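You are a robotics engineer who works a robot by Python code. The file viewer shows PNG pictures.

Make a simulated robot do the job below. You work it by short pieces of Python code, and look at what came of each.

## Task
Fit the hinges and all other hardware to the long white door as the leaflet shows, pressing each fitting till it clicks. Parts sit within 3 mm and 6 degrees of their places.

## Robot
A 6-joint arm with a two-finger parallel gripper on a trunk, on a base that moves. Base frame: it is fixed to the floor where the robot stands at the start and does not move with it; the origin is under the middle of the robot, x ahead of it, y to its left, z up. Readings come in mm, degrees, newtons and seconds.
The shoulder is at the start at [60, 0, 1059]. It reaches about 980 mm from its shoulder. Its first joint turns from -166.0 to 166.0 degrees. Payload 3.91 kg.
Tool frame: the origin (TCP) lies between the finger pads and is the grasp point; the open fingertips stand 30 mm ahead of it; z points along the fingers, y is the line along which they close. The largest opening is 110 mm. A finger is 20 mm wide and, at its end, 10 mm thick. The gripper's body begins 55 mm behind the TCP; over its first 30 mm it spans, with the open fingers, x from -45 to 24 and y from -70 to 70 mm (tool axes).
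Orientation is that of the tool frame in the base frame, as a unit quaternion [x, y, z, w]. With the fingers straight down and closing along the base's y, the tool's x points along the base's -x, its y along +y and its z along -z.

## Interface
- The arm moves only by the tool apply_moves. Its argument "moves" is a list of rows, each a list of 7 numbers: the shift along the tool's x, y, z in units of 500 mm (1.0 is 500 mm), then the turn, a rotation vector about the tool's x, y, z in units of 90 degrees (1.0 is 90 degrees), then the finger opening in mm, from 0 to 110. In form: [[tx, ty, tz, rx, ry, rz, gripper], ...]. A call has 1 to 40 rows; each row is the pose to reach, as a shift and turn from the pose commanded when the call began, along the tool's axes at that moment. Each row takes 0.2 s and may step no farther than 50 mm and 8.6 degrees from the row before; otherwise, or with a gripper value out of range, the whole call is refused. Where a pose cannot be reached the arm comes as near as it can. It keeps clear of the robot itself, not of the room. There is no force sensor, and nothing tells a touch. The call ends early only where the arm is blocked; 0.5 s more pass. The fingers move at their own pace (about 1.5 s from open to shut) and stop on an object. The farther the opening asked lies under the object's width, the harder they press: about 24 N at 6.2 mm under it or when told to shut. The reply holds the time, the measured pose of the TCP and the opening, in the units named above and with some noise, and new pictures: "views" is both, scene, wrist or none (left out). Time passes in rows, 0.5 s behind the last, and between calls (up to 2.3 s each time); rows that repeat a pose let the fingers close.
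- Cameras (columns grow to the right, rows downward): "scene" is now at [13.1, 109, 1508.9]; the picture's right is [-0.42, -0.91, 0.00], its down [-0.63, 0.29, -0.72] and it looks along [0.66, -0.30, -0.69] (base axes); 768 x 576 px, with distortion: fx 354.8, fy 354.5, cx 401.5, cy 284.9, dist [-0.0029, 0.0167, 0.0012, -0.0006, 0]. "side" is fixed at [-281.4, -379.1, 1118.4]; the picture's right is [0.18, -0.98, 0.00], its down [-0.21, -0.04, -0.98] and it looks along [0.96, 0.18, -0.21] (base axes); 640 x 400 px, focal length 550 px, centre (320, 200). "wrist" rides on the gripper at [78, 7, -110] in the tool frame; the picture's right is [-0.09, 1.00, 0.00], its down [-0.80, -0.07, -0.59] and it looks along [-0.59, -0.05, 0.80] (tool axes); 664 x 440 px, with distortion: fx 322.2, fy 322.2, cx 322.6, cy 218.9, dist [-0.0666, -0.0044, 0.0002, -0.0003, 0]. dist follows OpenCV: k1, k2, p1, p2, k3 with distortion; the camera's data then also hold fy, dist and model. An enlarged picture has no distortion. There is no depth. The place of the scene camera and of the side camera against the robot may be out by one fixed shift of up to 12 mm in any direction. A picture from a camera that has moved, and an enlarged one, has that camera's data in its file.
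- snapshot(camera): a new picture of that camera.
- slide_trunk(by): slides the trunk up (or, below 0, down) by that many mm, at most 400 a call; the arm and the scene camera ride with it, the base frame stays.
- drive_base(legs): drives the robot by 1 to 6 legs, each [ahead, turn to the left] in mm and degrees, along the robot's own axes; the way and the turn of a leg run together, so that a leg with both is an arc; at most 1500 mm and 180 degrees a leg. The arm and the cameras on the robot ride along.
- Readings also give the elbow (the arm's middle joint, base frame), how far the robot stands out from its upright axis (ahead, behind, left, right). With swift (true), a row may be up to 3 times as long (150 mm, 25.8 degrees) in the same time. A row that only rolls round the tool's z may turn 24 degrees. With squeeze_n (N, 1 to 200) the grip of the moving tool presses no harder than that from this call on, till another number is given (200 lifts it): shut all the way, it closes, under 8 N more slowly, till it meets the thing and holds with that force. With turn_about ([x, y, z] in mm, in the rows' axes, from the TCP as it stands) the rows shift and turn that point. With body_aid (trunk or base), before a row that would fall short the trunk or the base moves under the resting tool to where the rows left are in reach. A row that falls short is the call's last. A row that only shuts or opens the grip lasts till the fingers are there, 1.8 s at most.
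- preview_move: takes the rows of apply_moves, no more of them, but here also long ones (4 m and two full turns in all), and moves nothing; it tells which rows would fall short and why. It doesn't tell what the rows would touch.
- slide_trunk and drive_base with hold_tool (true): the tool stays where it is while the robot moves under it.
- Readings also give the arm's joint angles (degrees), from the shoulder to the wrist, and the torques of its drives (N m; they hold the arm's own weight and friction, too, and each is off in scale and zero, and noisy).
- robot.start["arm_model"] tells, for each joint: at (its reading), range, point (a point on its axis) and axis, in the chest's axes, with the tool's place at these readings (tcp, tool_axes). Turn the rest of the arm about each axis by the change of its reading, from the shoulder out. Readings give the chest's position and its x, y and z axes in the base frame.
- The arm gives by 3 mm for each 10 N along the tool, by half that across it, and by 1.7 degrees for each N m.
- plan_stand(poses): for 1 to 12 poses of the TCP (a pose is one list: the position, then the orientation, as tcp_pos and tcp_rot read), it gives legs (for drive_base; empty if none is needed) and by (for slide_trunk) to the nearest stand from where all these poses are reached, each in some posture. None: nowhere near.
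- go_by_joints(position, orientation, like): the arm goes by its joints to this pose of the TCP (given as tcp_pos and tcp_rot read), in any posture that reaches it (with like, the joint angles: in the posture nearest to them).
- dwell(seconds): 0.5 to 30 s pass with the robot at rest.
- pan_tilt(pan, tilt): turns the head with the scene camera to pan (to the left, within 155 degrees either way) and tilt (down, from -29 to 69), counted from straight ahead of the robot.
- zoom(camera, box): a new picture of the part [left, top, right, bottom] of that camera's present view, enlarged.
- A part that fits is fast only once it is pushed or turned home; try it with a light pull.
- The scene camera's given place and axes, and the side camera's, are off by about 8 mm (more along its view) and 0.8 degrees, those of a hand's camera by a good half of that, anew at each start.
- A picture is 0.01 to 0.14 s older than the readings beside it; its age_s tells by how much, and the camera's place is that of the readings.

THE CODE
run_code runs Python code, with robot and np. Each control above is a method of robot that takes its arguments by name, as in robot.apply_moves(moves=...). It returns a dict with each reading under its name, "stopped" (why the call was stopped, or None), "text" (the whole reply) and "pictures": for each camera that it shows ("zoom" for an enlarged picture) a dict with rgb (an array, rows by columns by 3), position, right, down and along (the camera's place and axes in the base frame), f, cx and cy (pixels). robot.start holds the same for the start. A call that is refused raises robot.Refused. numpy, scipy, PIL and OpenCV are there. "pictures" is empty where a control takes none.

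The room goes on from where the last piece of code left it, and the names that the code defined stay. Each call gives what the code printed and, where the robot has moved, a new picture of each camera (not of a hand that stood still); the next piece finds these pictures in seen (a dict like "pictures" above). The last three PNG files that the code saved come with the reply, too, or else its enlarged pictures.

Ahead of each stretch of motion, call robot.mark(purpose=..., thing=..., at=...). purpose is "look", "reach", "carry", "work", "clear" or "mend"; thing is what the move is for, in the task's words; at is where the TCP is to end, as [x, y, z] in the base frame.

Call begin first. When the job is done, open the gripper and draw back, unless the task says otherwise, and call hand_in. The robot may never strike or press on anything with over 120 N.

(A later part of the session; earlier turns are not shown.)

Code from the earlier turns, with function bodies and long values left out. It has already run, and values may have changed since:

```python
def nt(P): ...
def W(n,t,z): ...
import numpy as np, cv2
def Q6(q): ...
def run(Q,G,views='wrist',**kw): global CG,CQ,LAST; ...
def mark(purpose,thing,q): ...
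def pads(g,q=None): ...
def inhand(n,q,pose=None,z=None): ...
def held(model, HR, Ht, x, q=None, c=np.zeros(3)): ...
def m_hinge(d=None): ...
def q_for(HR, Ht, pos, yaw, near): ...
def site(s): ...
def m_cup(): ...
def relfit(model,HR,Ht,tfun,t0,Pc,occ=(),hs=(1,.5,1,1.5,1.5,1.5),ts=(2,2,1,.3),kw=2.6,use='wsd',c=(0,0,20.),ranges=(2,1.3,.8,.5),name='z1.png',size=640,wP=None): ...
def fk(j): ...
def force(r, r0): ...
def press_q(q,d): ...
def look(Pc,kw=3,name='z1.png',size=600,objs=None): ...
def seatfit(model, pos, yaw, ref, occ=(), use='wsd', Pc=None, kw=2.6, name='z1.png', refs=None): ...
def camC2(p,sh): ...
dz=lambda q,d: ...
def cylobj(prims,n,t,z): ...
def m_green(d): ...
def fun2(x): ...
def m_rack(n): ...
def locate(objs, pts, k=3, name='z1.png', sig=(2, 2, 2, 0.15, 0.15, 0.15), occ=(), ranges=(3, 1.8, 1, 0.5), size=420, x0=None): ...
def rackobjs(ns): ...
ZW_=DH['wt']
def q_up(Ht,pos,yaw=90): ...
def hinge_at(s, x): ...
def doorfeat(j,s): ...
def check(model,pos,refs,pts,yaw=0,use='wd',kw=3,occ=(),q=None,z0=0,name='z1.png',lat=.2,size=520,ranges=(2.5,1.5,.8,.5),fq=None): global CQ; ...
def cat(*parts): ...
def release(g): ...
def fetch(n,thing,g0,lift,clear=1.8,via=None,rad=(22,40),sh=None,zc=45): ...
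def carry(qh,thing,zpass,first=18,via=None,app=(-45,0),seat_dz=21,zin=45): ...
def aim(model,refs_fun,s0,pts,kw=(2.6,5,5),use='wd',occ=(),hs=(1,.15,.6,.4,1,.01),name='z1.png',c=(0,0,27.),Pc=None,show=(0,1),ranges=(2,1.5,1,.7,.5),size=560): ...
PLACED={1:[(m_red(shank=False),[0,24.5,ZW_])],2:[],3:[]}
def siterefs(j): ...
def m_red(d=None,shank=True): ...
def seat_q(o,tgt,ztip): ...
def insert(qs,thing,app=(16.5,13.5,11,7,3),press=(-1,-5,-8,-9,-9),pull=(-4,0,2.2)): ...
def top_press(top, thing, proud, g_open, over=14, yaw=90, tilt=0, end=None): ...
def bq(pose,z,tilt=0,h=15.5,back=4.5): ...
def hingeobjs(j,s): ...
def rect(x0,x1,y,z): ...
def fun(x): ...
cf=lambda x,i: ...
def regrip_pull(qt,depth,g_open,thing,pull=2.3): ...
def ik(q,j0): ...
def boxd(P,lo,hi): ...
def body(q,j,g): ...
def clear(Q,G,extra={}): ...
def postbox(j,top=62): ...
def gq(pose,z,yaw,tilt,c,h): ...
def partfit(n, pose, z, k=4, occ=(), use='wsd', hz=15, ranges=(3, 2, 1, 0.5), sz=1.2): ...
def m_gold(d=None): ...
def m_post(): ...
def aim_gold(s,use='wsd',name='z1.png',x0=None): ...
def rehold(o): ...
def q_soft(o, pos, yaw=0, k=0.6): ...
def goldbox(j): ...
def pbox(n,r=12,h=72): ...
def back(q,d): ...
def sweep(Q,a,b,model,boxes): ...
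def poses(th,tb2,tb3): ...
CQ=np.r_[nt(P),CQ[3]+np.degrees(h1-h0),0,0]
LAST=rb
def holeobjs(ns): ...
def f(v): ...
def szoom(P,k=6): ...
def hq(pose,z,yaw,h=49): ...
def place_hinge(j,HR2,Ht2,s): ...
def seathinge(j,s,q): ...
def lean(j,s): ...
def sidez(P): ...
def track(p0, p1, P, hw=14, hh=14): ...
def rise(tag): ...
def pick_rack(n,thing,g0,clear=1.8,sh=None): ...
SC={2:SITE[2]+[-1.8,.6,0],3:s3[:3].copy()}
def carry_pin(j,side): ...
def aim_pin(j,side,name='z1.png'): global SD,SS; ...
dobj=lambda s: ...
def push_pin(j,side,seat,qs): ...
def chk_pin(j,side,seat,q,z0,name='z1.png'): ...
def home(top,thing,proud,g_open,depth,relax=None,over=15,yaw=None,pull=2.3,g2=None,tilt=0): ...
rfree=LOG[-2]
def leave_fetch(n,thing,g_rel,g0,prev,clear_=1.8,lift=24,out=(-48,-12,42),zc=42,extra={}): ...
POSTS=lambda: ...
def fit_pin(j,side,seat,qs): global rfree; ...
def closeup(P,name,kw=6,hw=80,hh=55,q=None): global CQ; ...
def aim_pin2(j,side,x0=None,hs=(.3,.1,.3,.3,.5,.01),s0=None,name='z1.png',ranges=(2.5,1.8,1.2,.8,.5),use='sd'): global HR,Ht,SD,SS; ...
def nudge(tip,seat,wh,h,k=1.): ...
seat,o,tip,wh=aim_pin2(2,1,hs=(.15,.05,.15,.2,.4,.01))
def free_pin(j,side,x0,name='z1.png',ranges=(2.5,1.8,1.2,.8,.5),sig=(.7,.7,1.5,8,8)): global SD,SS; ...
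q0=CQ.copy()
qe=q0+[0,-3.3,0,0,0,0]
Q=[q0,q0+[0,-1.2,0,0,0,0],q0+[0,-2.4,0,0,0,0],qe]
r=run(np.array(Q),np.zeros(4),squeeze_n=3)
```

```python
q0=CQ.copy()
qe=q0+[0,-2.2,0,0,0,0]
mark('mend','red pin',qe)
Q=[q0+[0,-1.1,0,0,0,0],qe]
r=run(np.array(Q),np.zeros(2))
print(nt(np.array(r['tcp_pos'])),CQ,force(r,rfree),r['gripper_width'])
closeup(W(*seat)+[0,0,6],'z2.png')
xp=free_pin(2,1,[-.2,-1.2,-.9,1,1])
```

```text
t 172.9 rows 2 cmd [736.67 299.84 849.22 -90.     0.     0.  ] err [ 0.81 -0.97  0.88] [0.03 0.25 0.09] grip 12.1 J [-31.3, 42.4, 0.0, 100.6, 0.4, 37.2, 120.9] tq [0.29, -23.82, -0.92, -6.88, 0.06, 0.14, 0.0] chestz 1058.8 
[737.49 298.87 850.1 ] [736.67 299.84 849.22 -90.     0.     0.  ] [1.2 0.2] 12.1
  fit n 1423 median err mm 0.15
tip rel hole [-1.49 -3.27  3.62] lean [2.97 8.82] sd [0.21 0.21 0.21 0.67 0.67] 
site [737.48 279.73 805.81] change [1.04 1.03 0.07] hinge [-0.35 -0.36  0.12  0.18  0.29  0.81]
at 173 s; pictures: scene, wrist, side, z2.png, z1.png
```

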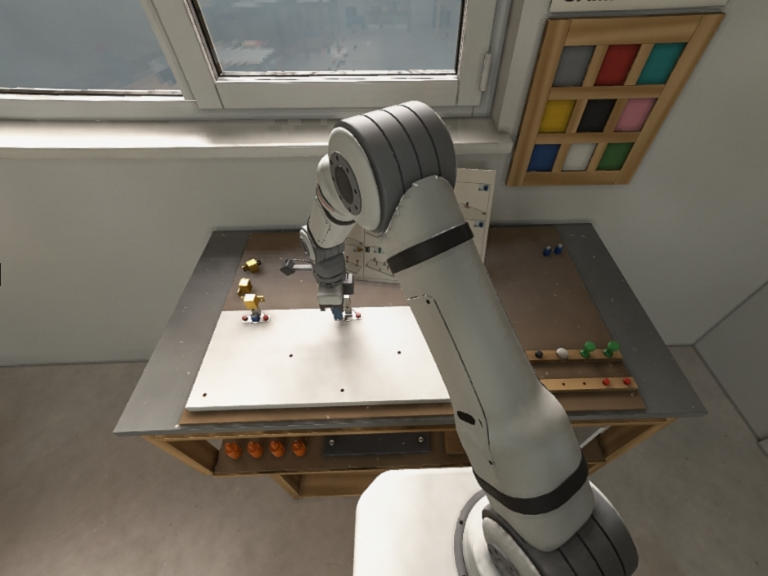

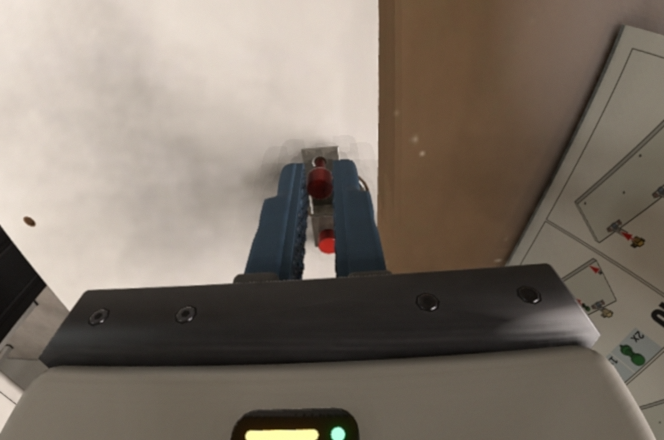

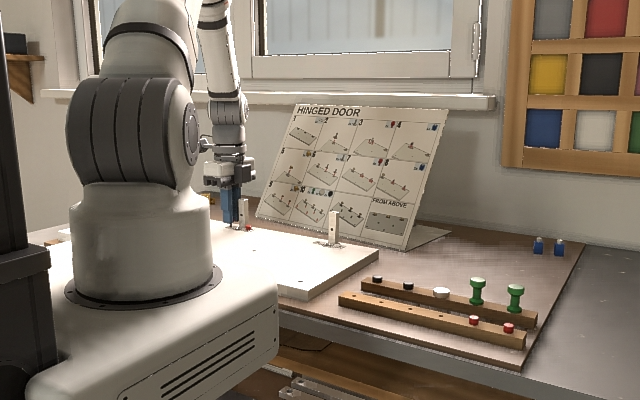

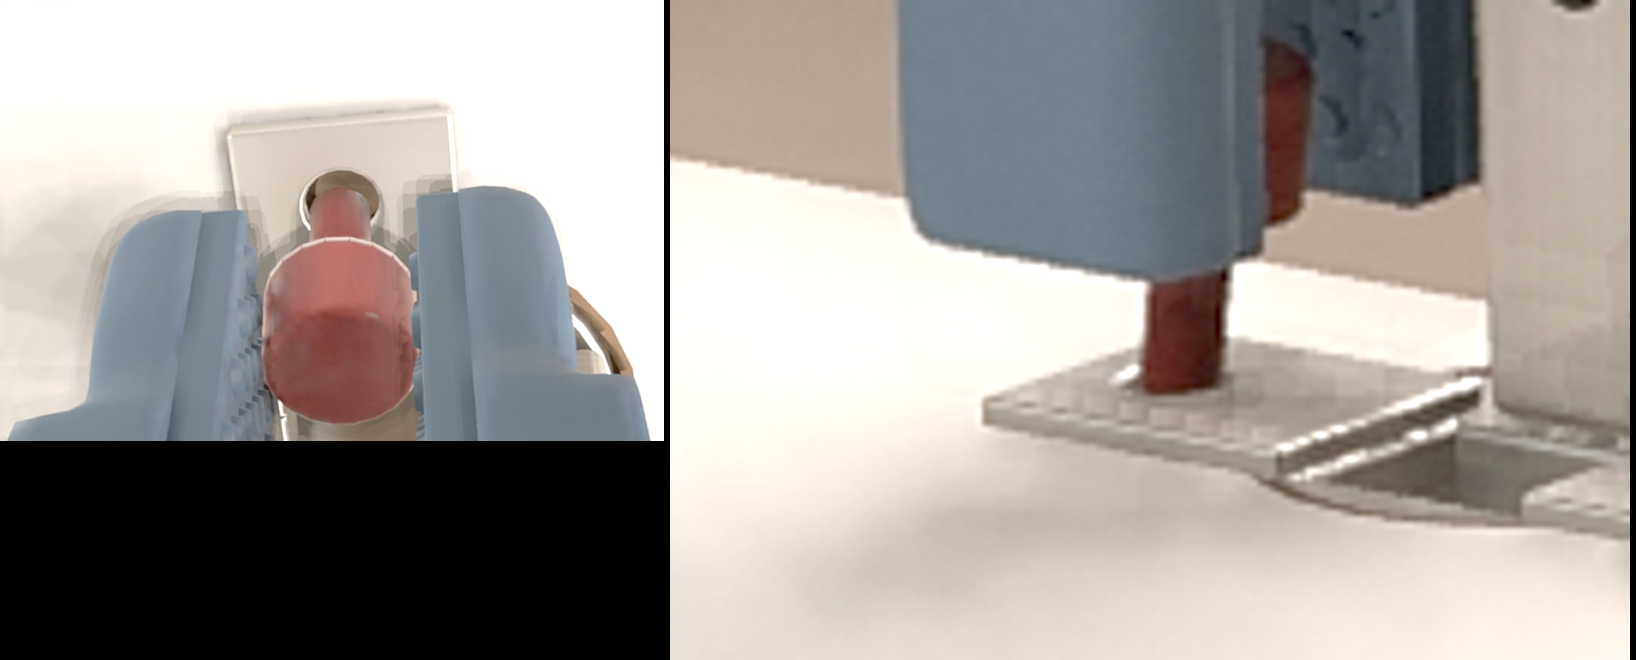

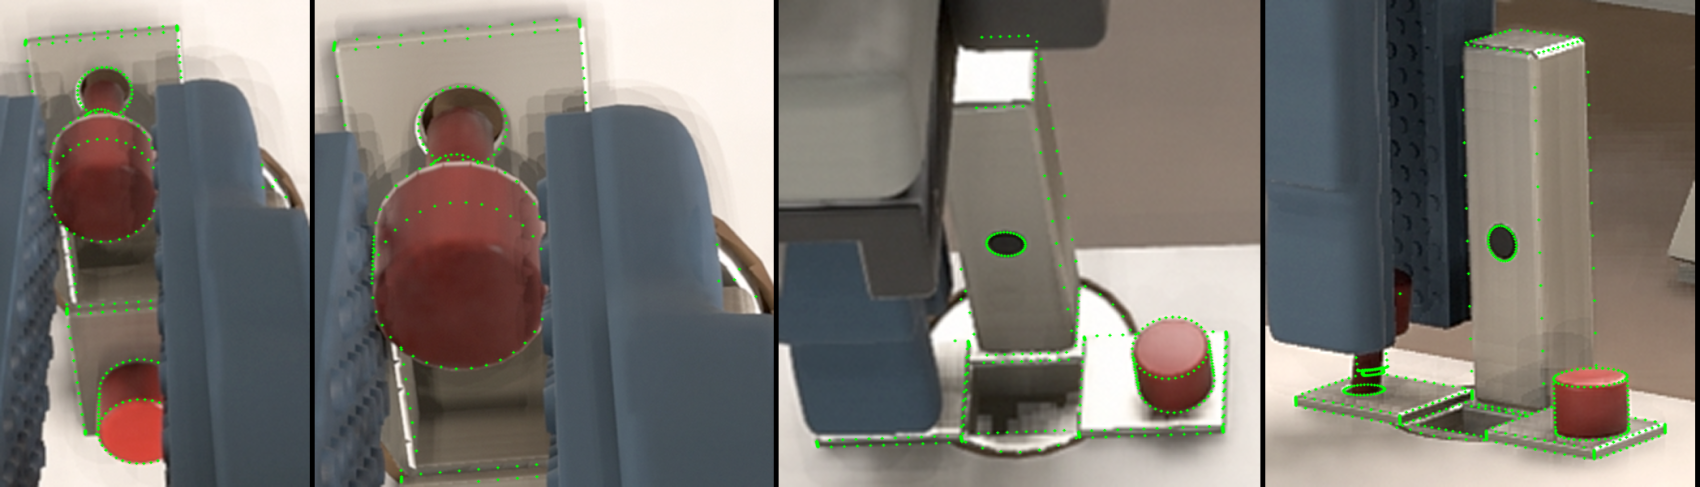

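```python
xp=free_pin(2,1,[-.2,-.3,-2.5,-1,-5],ranges=(1.5,1.2,.8,.5),sig=(.5,.5,1.5,4,4))
```

```text
fit n 1327 median err mm 0.15
tip rel hole [-0.46 -0.33 -1.84] lean [-0.28 -7.89] sd [0.21 0.32 0.33 0.66 1.11] 
site [737.49 279.85 805.89] change [0.   0.12 0.08] hinge [-0.38 -0.39  0.12  0.18  0.28  0.77]
at 173 s; pictures: z1.png
```

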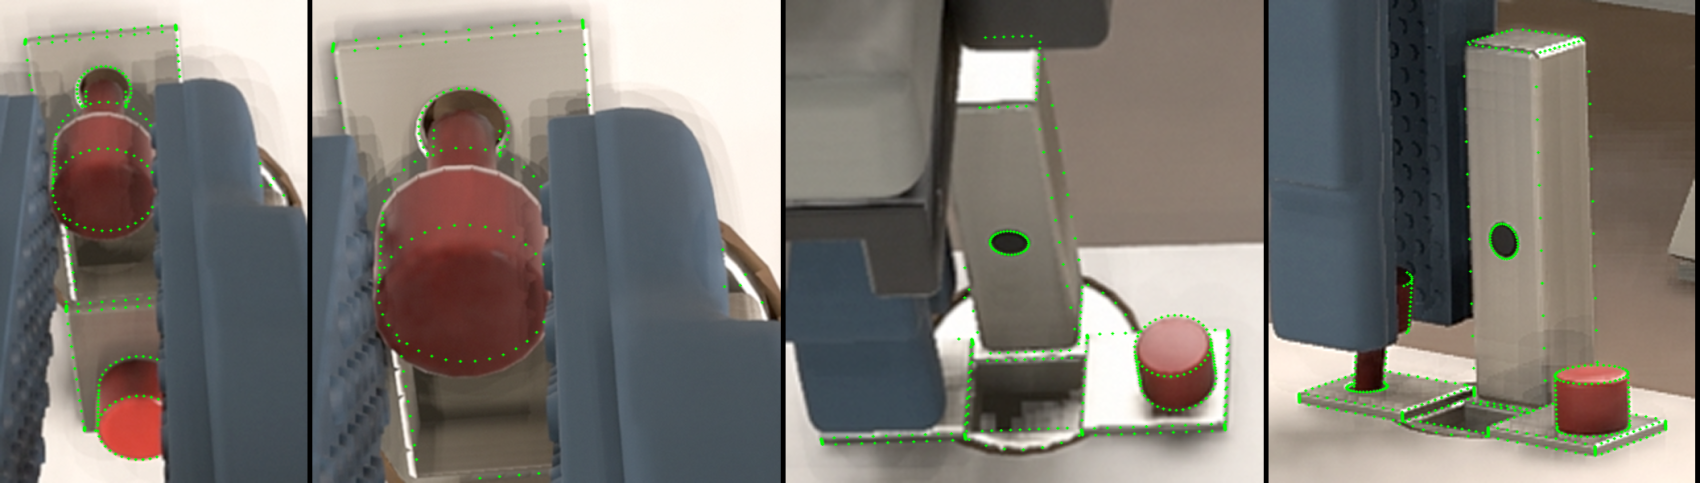

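```python
xp=free_pin(2,1,[-.4,-1.1,-1.5,-.3,-9],ranges=(1.0,.8,.6,.4),sig=(.5,.5,1.5,4,4))
```

```text
fit n 1383 median err mm 0.14
tip rel hole [-0.88 -0.89 -1.25] lean [ 0.02 -8.59] sd [0.16 0.29 0.24 0.49 0.93] 
site [737.54 279.78 805.86] change [ 0.06 -0.06 -0.04] hinge [-0.37 -0.42  0.12  0.17  0.35  0.86]
at 173 s; pictures: z1.png
```

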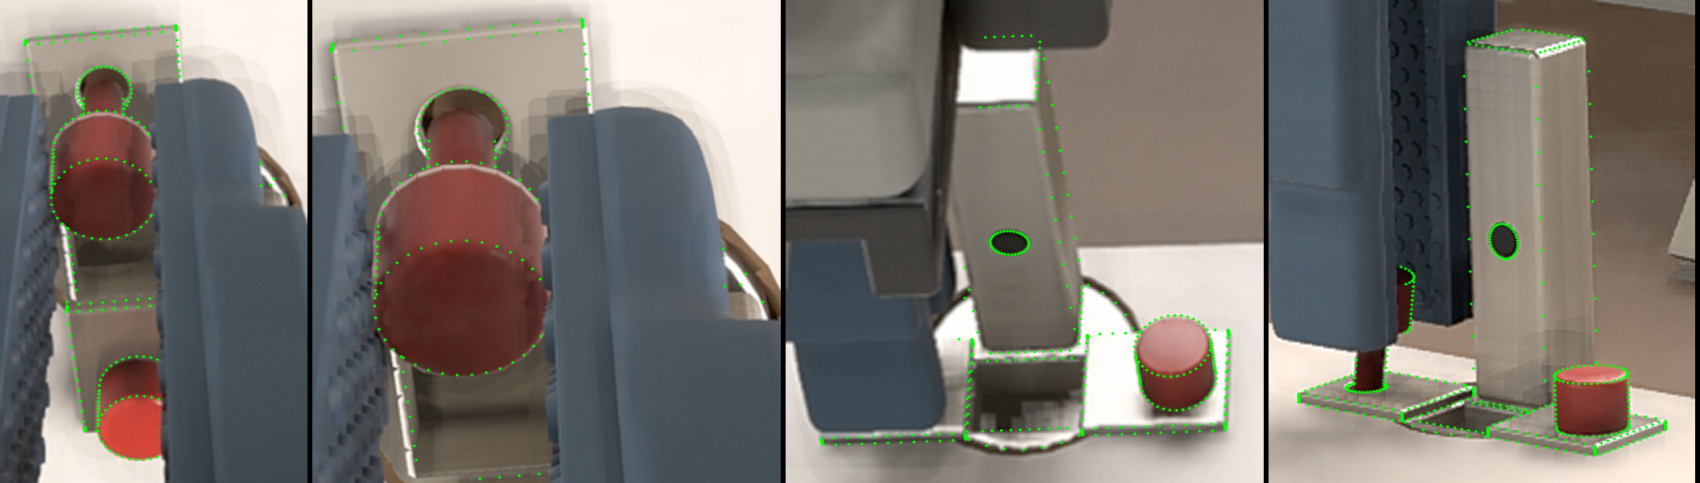

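```python
q0=CQ.copy()
Q=[q0+np.r_[d,0,0,0] for d in ([.3,.9,-.6],[.5,1.8,-1.4],[.6,2.6,-2.6])]
mark('mend','red pin',Q[-1])
r=run(np.array(Q),np.zeros(3),squeeze_n=6)
print(nt(np.array(r['tcp_pos'])),CQ,force(r,rfree),r['gripper_width'])
closeup(W(*seat)+[0,0,6],'z2.png')
xp=free_pin(2,1,[-.3,-.3,-3.3,0,-1.5],sig=(.5,.5,1.5,4,5))
```

```text
t 173.7 rows 3 cmd [737.27 302.44 846.62 -90.     0.     0.  ] err [ 2.2  -1.5   2.28] [0.   0.41 0.16] grip 11.6 J [-31.5, 42.9, 0.0, 100.1, 0.2, 37.4, 121.3] tq [-1.19, -22.63, -1.49, -7.28, 0.37, -0.25, 0.04] chestz 1058.9 
[739.47 300.93 848.9 ] [737.27 302.44 846.62 -90.     0.     0.  ] [ 3.3 -1.4] 11.6
  fit n 1281 median err mm 0.15
tip rel hole [-0.33 -0.23 -2.61] lean [ 0.4  -6.08] sd [0.19 0.28 0.28 0.57 0.91] 
site [737.3  280.73 804.24] change [-0.25  0.95 -1.61] hinge [-0.36 -0.38  0.08  0.1   0.31  0.76]
at 174 s; pictures: scene, wrist, side, z2.png, z1.png
```

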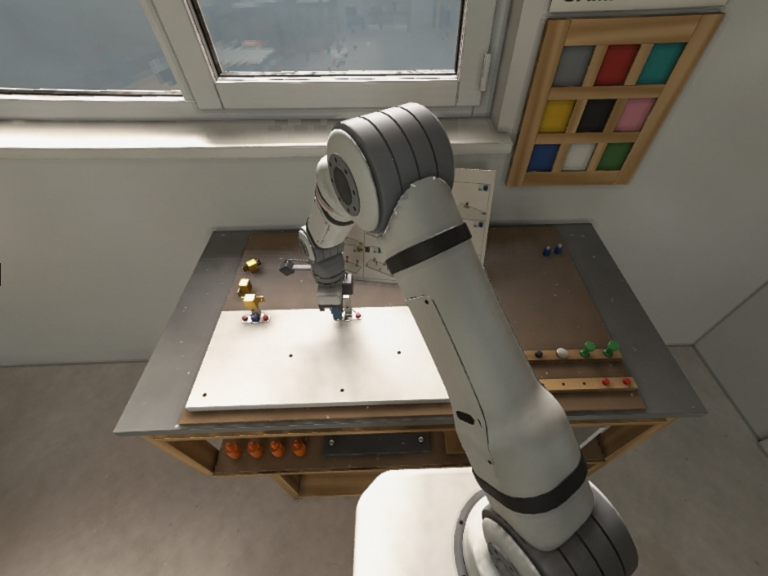

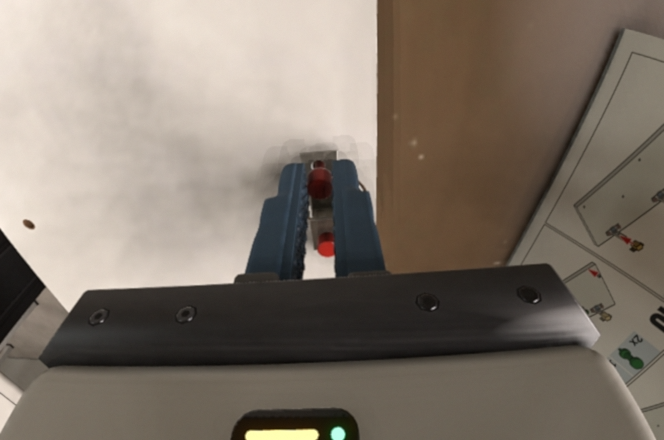

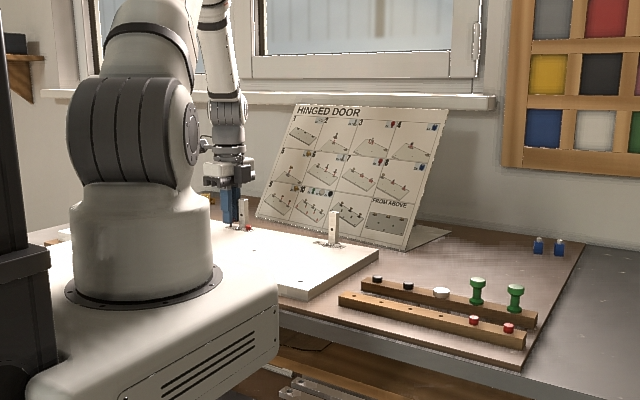

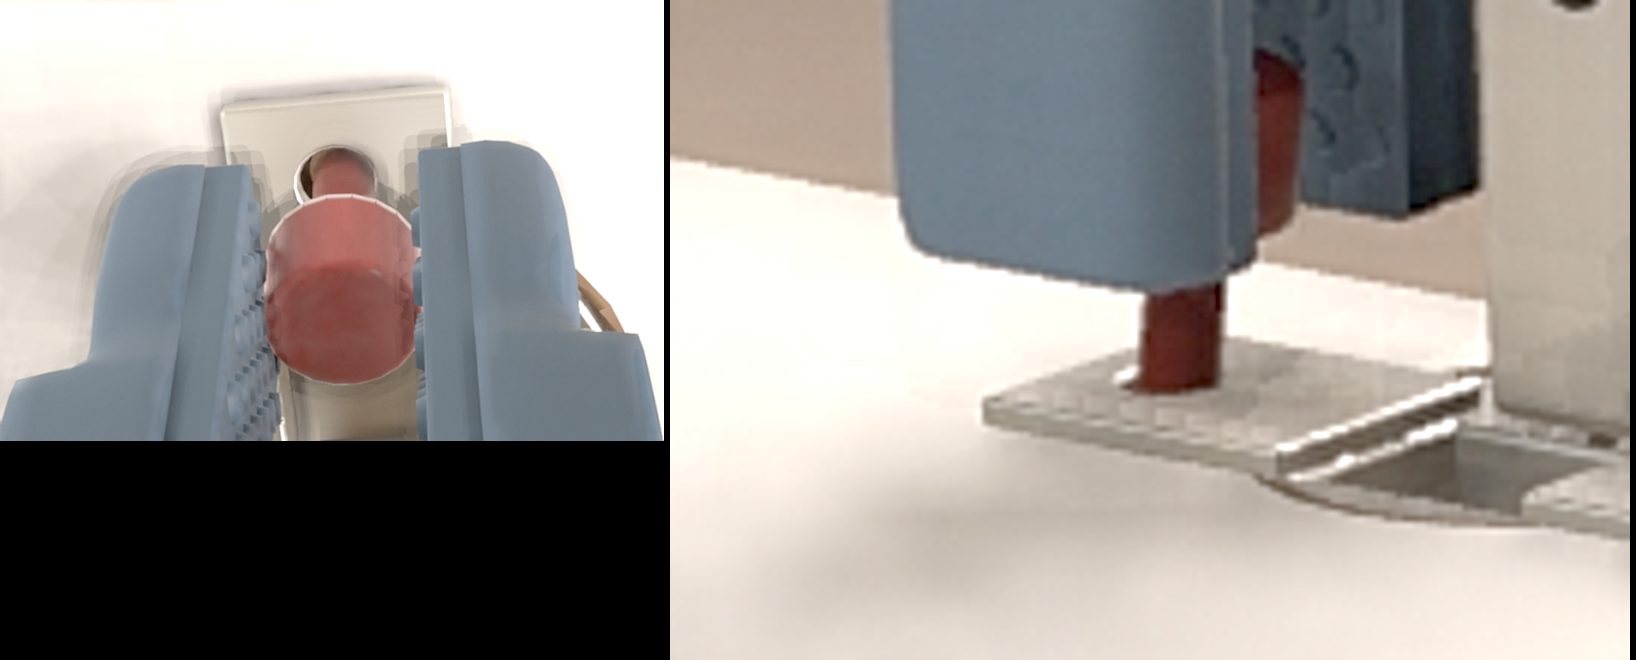

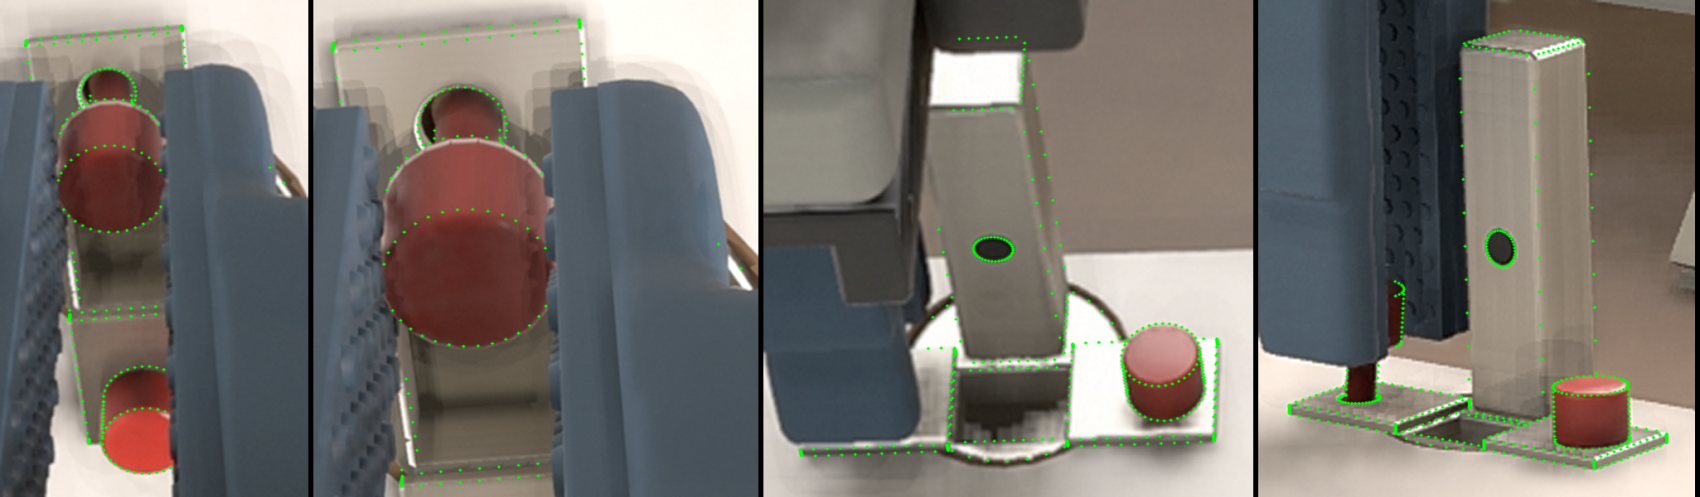

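```python
q0=CQ.copy()
Q=[q0+np.r_[d,0,0,0] for d in ([0,.7,-.6],[0,1.3,-2.2],[0,1.4,-4.5])]
mark('mend','red pin',Q[-1])
r=run(np.array(Q),np.zeros(3),squeeze_n=12)
print(nt(np.array(r['tcp_pos'])),CQ,force(r,rfree),r['gripper_width'])
closeup(W(*seat)+[0,0,6],'z2.png')
SC[2][2]=805.5
xp=free_pin(2,1,[0,0,-6.5,0,-1.5],sig=(.3,.3,2.5,3,4),ranges=(3.5,2.5,1.8,1.2,.8,.5))
```

```text
t 174.7 rows 3 cmd [737.27 303.84 842.12 -90.     0.     0.  ] err [ 1.27 -2.73  4.08] [-0.15  0.38  0.25] grip 11.5 J [-31.6, 43.4, 0.0, 99.8, 0.0, 37.3, 121.5] tq [-0.66, -22.22, -0.93, -6.36, 0.36, -0.39, -0.05] chestz 1058.9 
[738.54 301.11 846.2 ] [737.27 303.84 842.12 -90.     0.     0.  ] [4.1 2.3] 11.5
  fit n 762 median err mm 0.13
tip rel hole [-0.04 -0.03 -5.29] lean [ 0.09 -2.14] sd [0.23 0.24 0.26 0.73 0.8 ] 
site [737.16 280.91 802.81] change [-0.14  0.17 -2.69] hinge [-0.37 -0.44  0.08  0.01  0.42  0.67]
at 175 s; pictures: scene, wrist, side, z2.png, z1.png
```

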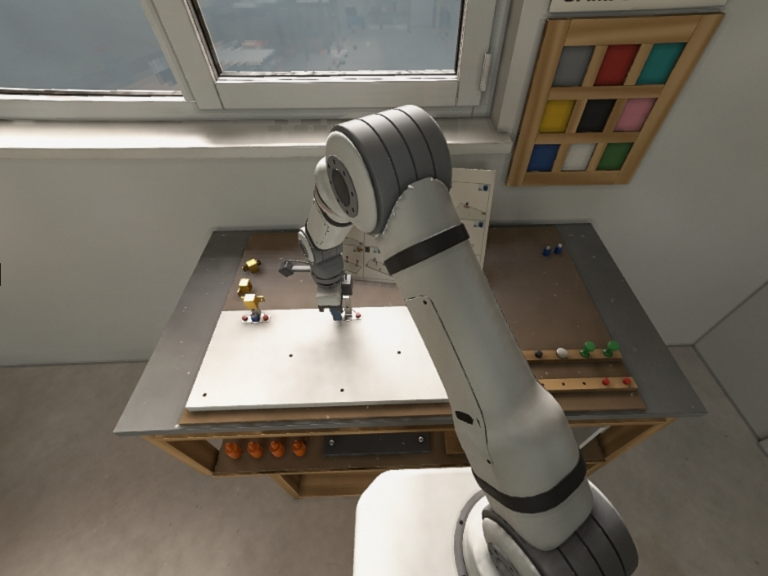

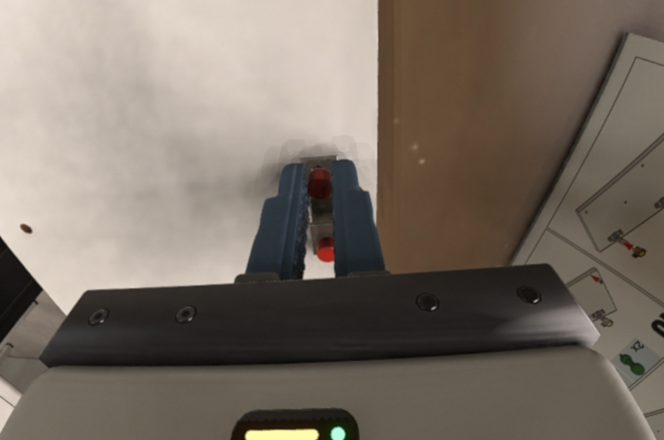

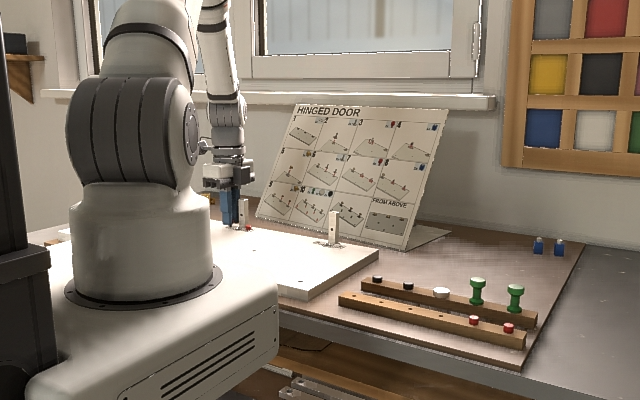

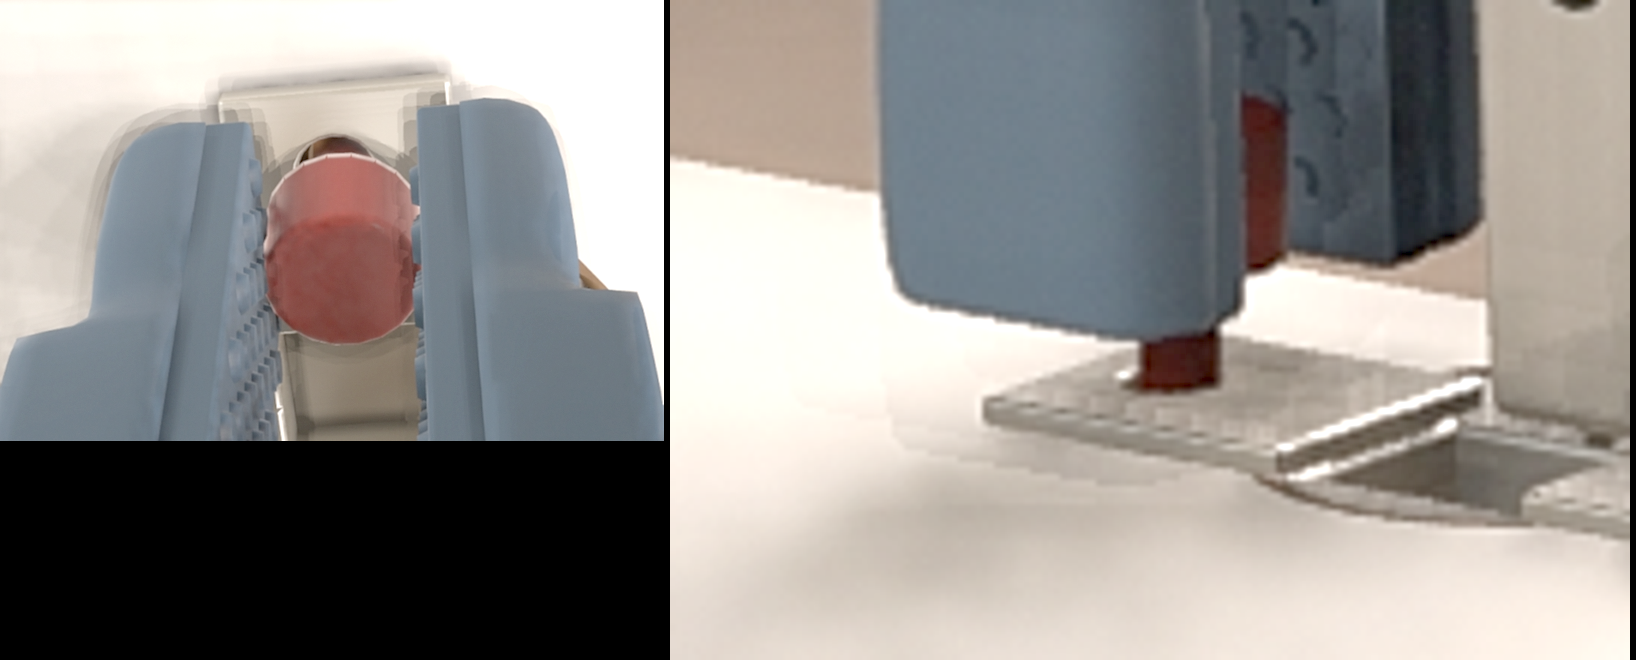

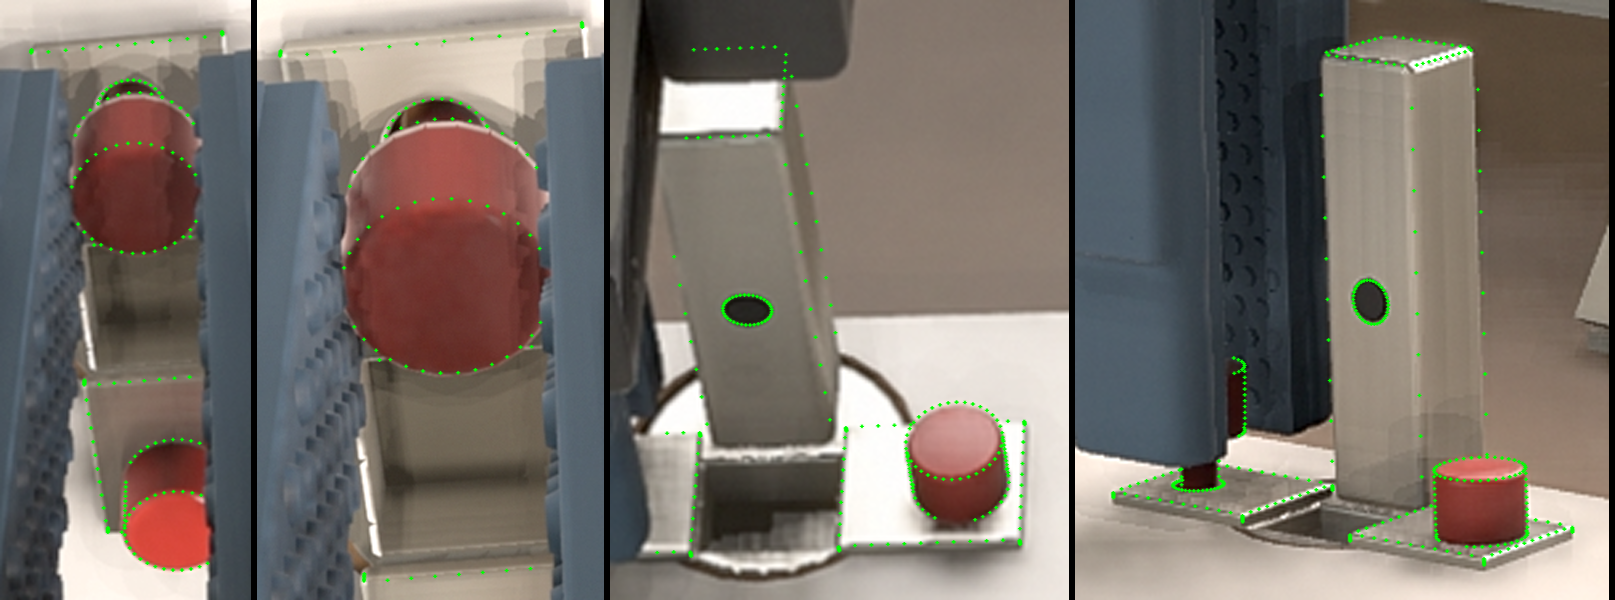

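```python
q0=CQ.copy()
Q=[q0+np.r_[d,0,0,0] for d in ([0,.1,-1.5],[0,.1,-3.5])]
mark('work','red pin',Q[-1])
r=run(np.array(Q),np.zeros(2),squeeze_n=200)
print(nt(np.array(r['tcp_pos'])),CQ,force(r,rfree),r['gripper_width'])
xp=free_pin(2,1,[0,0,-8.3,0,-1.],sig=(.3,.3,2.5,2,2),ranges=(3.5,2.5,1.8,1.2,.8,.5),name='z2.png')
proud=12.8+xp[2]; print('proud',proud)
SC[2]=np.array([736.7,280.1,806.0]); seat=SC[2]+[0,24.5,ZW_]
if proud<6.5:
    qt=home(seat+[0,0,9],'red pin',proud+.5,18,6.5,relax=dz(CQ,2.0))
    x=chk_pin(2,1,seat,qt,0)
```

```text
t 175.4 rows 2 cmd [737.27 303.94 838.62 -90.     0.     0.  ] err [ 0.45 -2.4   4.78] [-0.19  0.13  0.16] grip 11.3 J [-31.7, 43.5, 0.0, 99.8, -0.1, 37.0, 121.6] tq [-1.41, -20.07, -1.06, -5.02, 0.26, -0.46, 0.07] chestz 1058.3 
[737.73 301.54 843.4 ] [737.27 303.94 838.62 -90.     0.     0.  ] [7.9 7.7] 11.3
  fit n 1164 median err mm 0.16
tip rel hole [-0.06 -0.12 -7.11] lean [ 0.53 -1.43] sd [0.23 0.24 0.28 0.72 0.75] 
site [737.07 281.27 802.07] change [-0.09  0.36 -0.74] hinge [-0.38 -0.54  0.17  0.05  0.45  0.65]
proud 5.688481447637495
t 179.1 rows 11 cmd [736.7 304.6 831.8 -90.    0.    0. ] err [ 0.68  0.02 17.1 ] [ 0.54 -0.23 -0.32] grip 0.0 J [-31.7, 43.2, 0.0, 99.9, 0.7, 36.6, 121.5] tq [1.07, -6.09, -1.53, 0.2, -0.37, -0.46, -0.01] chestz 1058.6 
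force [33.1 28.2]
  fit n 1011 median err mm 0.18
part off [-0.06  0.09  0.13] sd z 0.21 rot [-0.06 -0.07  0.  ] hand shift [ 0.02  0.65 -0.7 ] [-0.    0.12 -0.23]
at 179 s; pictures: scene, wrist, side, z2.png, z1.png
```

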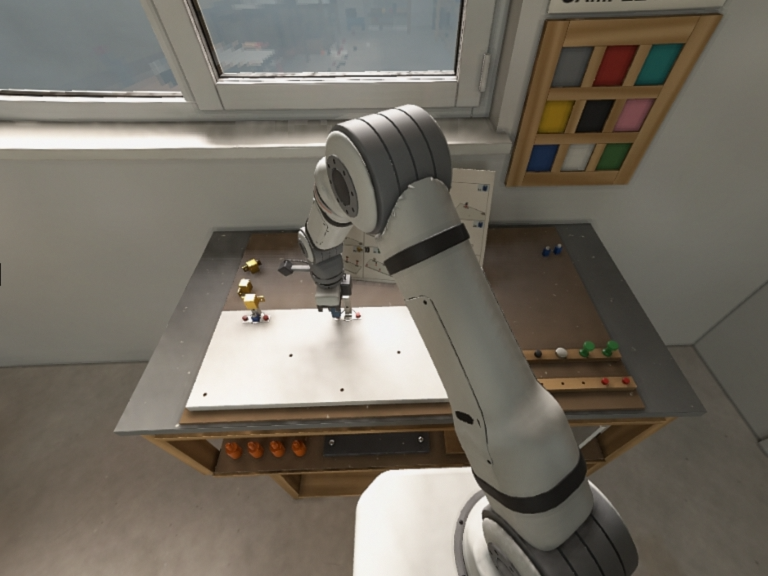

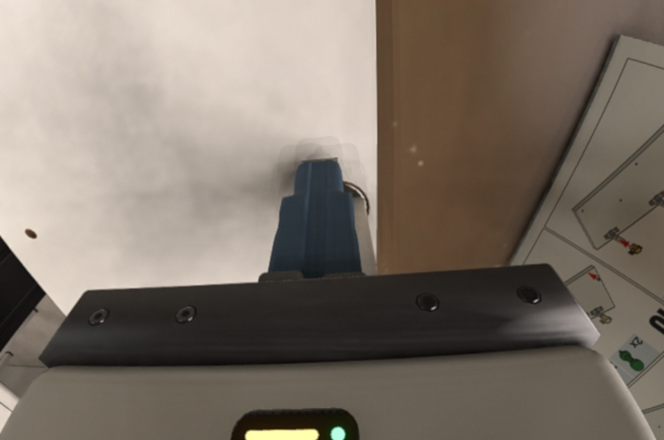

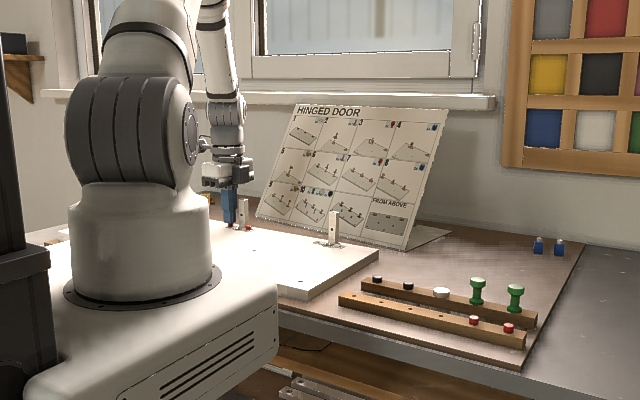

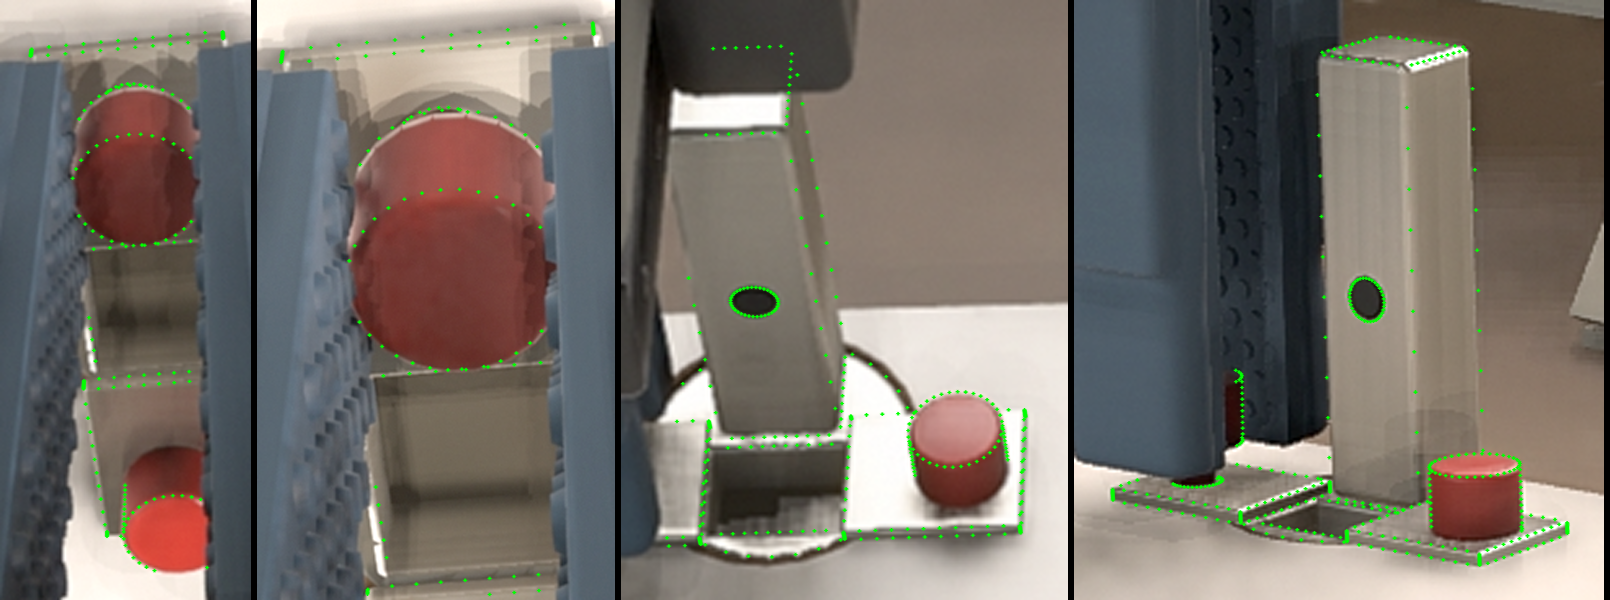

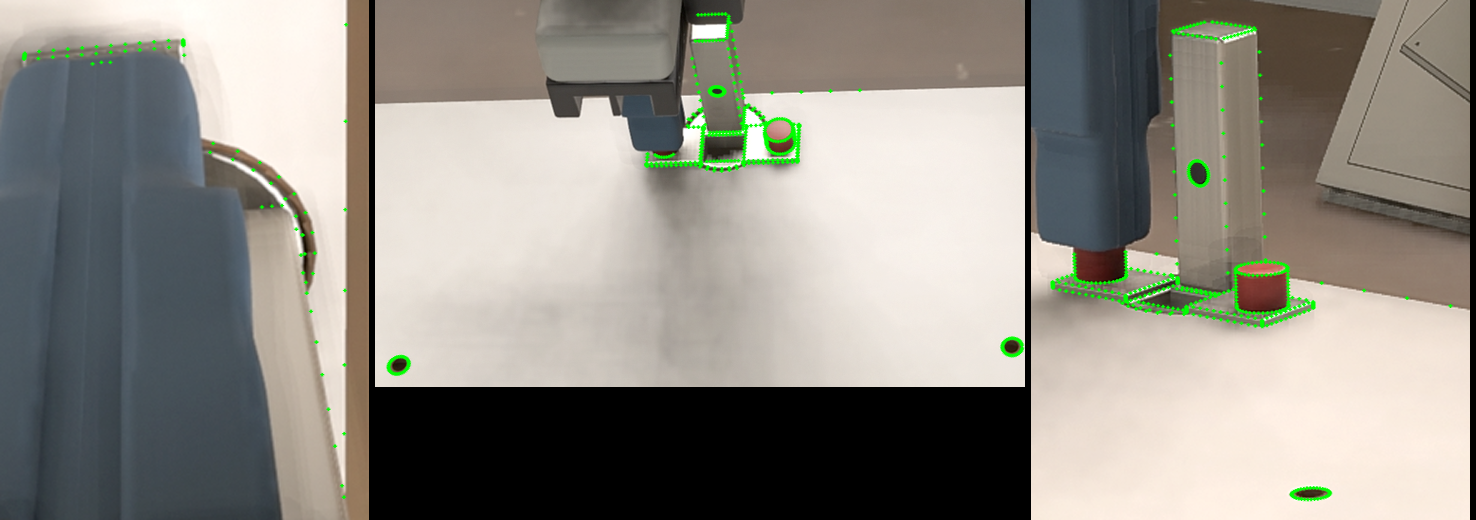

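```python
r=regrip_pull(qt,6.5,18,'red pin'); print(force(r,rfree),r['gripper_width'])
x=chk_pin(2,1,seat,CQ,0)
closeup(W(*seat)+[0,0,6],'z2.png')
```

```text
t 181.3 rows 6 cmd [736.7 304.6 842.6 -90.    0.    0. ] err [ 1.24 -1.69 -1.1 ] [-0.09  0.06 -0.16] grip 11.2 J [-31.8, 43.6, 0.0, 100.1, -0.1, 36.4, 122.2] tq [-0.21, -27.12, -0.45, -7.63, 0.09, 0.45, 0.13] chestz 1058.2 
[-4.8 -2.8] 11.2
  fit n 993 median err mm 0.19
part off [-0.12  0.1  -0.79] sd z 0.35 rot [-0.3  -0.09 -0.  ] hand shift [ 0.06  0.99 -1.02] [-0.02  0.01 -0.21]
at 181 s; pictures: scene, wrist, side, z1.png, z2.png
```

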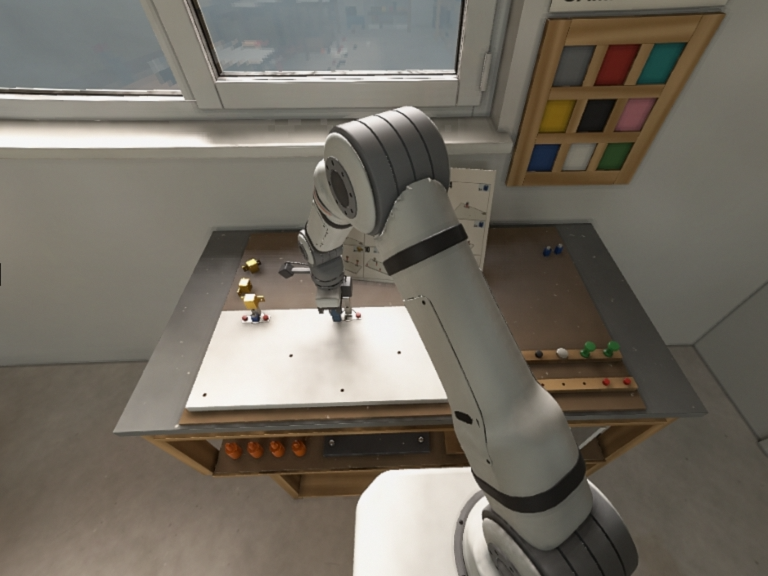

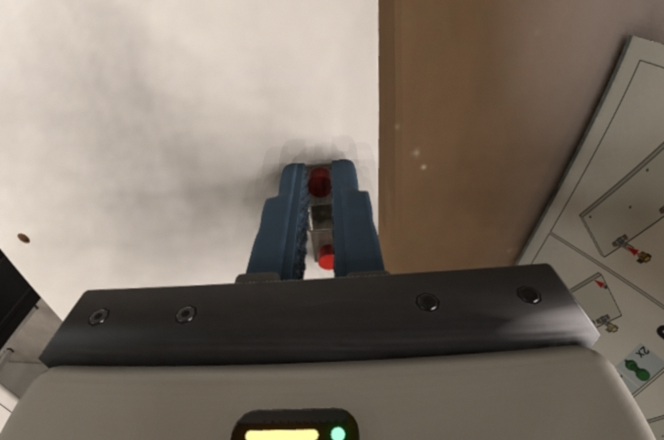

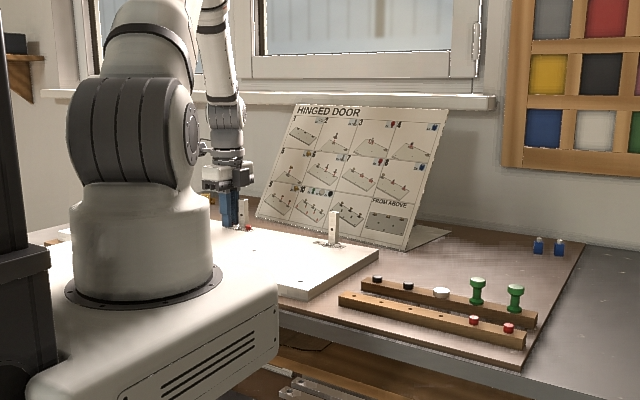

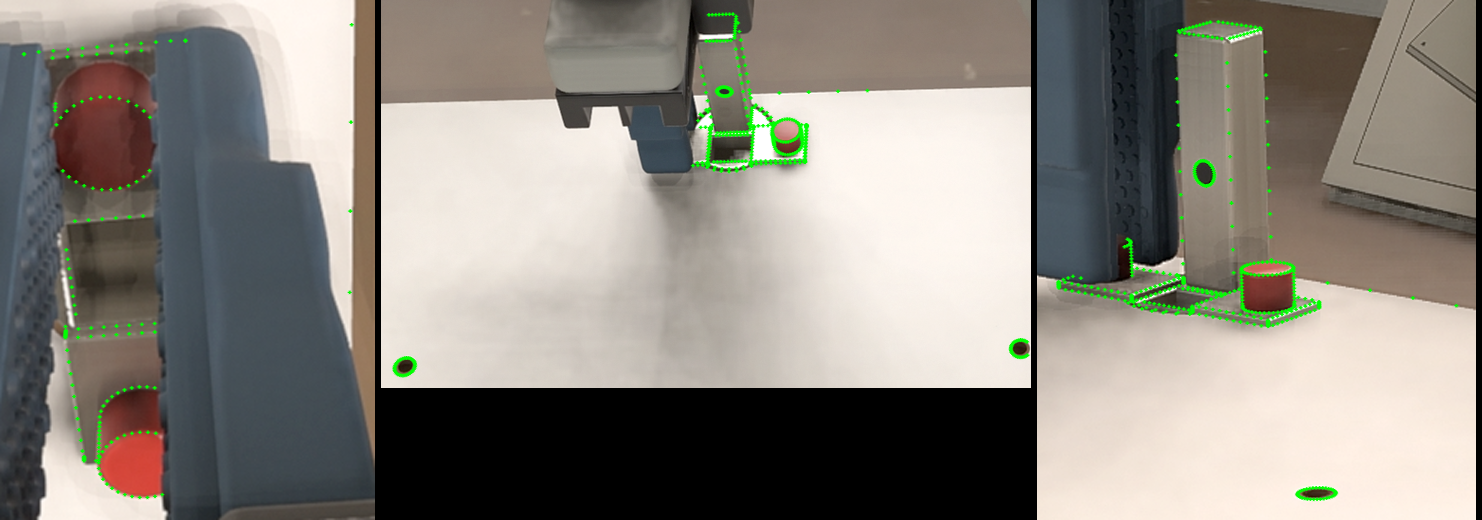

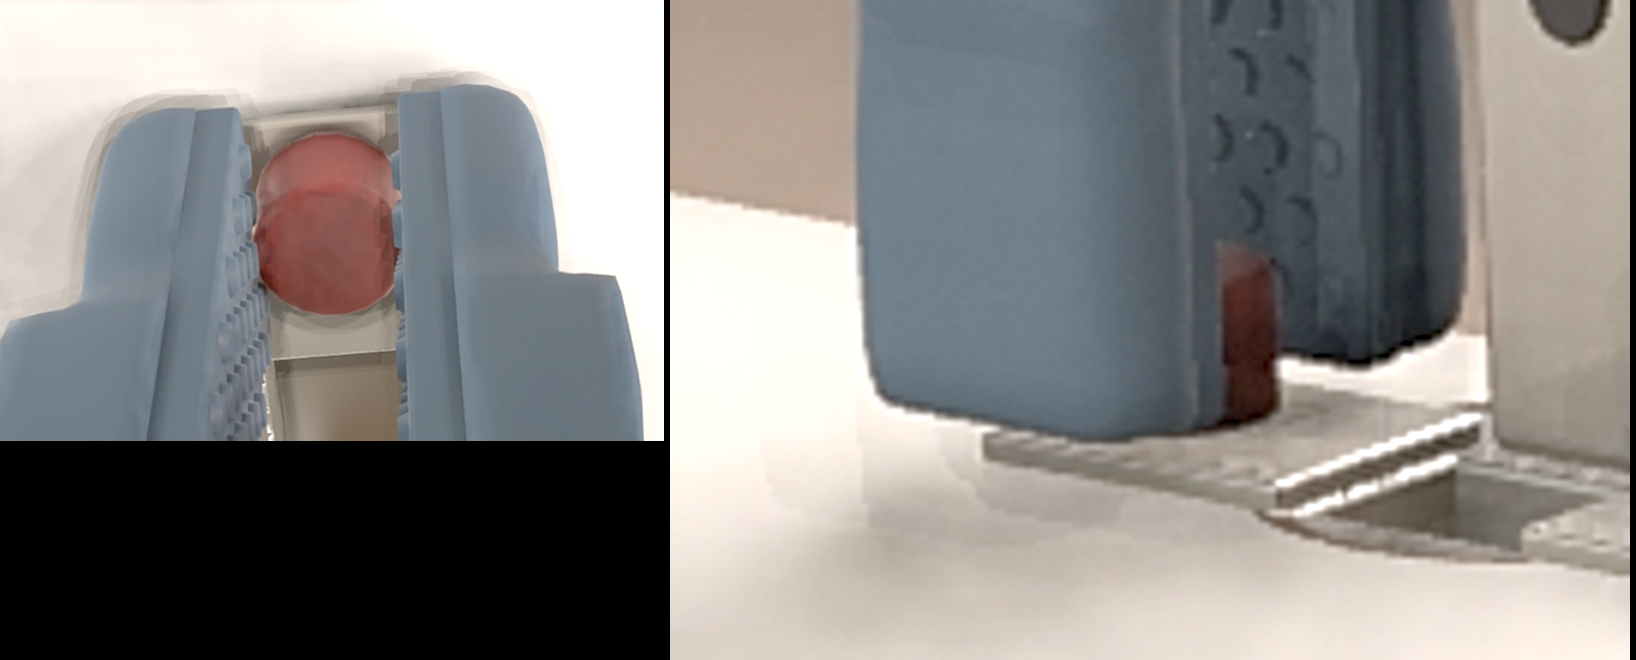

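```python
PLACED[2].append((m_red(shank=False),[0,24.5,ZW_]))
HR,Ht=leave_fetch('R5','red pin',18,22,'red pin',extra=POSTS())
print(LAST['gripper_width'],Ht)
```

```text
t 182.4 rows 1 cmd [736.7 304.6 842.6 -90.    0.    0. ] err [ 1.66 -0.56  2.4 ] [ 0.13  0.19 -0.16] grip 18.1 J [-31.8, 43.4, 0.0, 100.0, 0.2, 36.6, 121.9] tq [-0.15, -23.86, -1.01, -6.44, 0.04, 0.14, 0.1] chestz 1058.2 
19 rows {'leaf': (113, 'hand', 0), 'sill': (257, 'hand', 0), 'wall': (280, 'hand', 0), 'door': (-1, 'finger', 18), 'p1': (121, 'cam', 0), 'p2': (6, 'finger', 1), 'p3': (74, 'hand', 7)} 
Jmin [-32.54  20.89   0.   100.09  -0.01  19.22  44.94] Jmax [ 45.15  42.1    0.   138.61   0.01  37.91 122.63] max step [7.1  4.27 0.   6.59 0.   3.03 7.1 ]
t 187.3 rows 20 cmd [ 550.59 -271.49  836.44  -90.      0.      0.  ] err [ 1.72 -1.51 -0.84] [ 0.13  0.19 -0.16] grip 10.9 J [45.2, 32.0, 0.0, 128.8, 0.0, 19.4, 45.1] tq [-0.34, -18.94, -0.82, -4.56, 0.09, 0.19, 0.15] chestz 1058.2 
10.9 [-0.   0.  31.8]
at 187 s; pictures: scene, wrist, side
```

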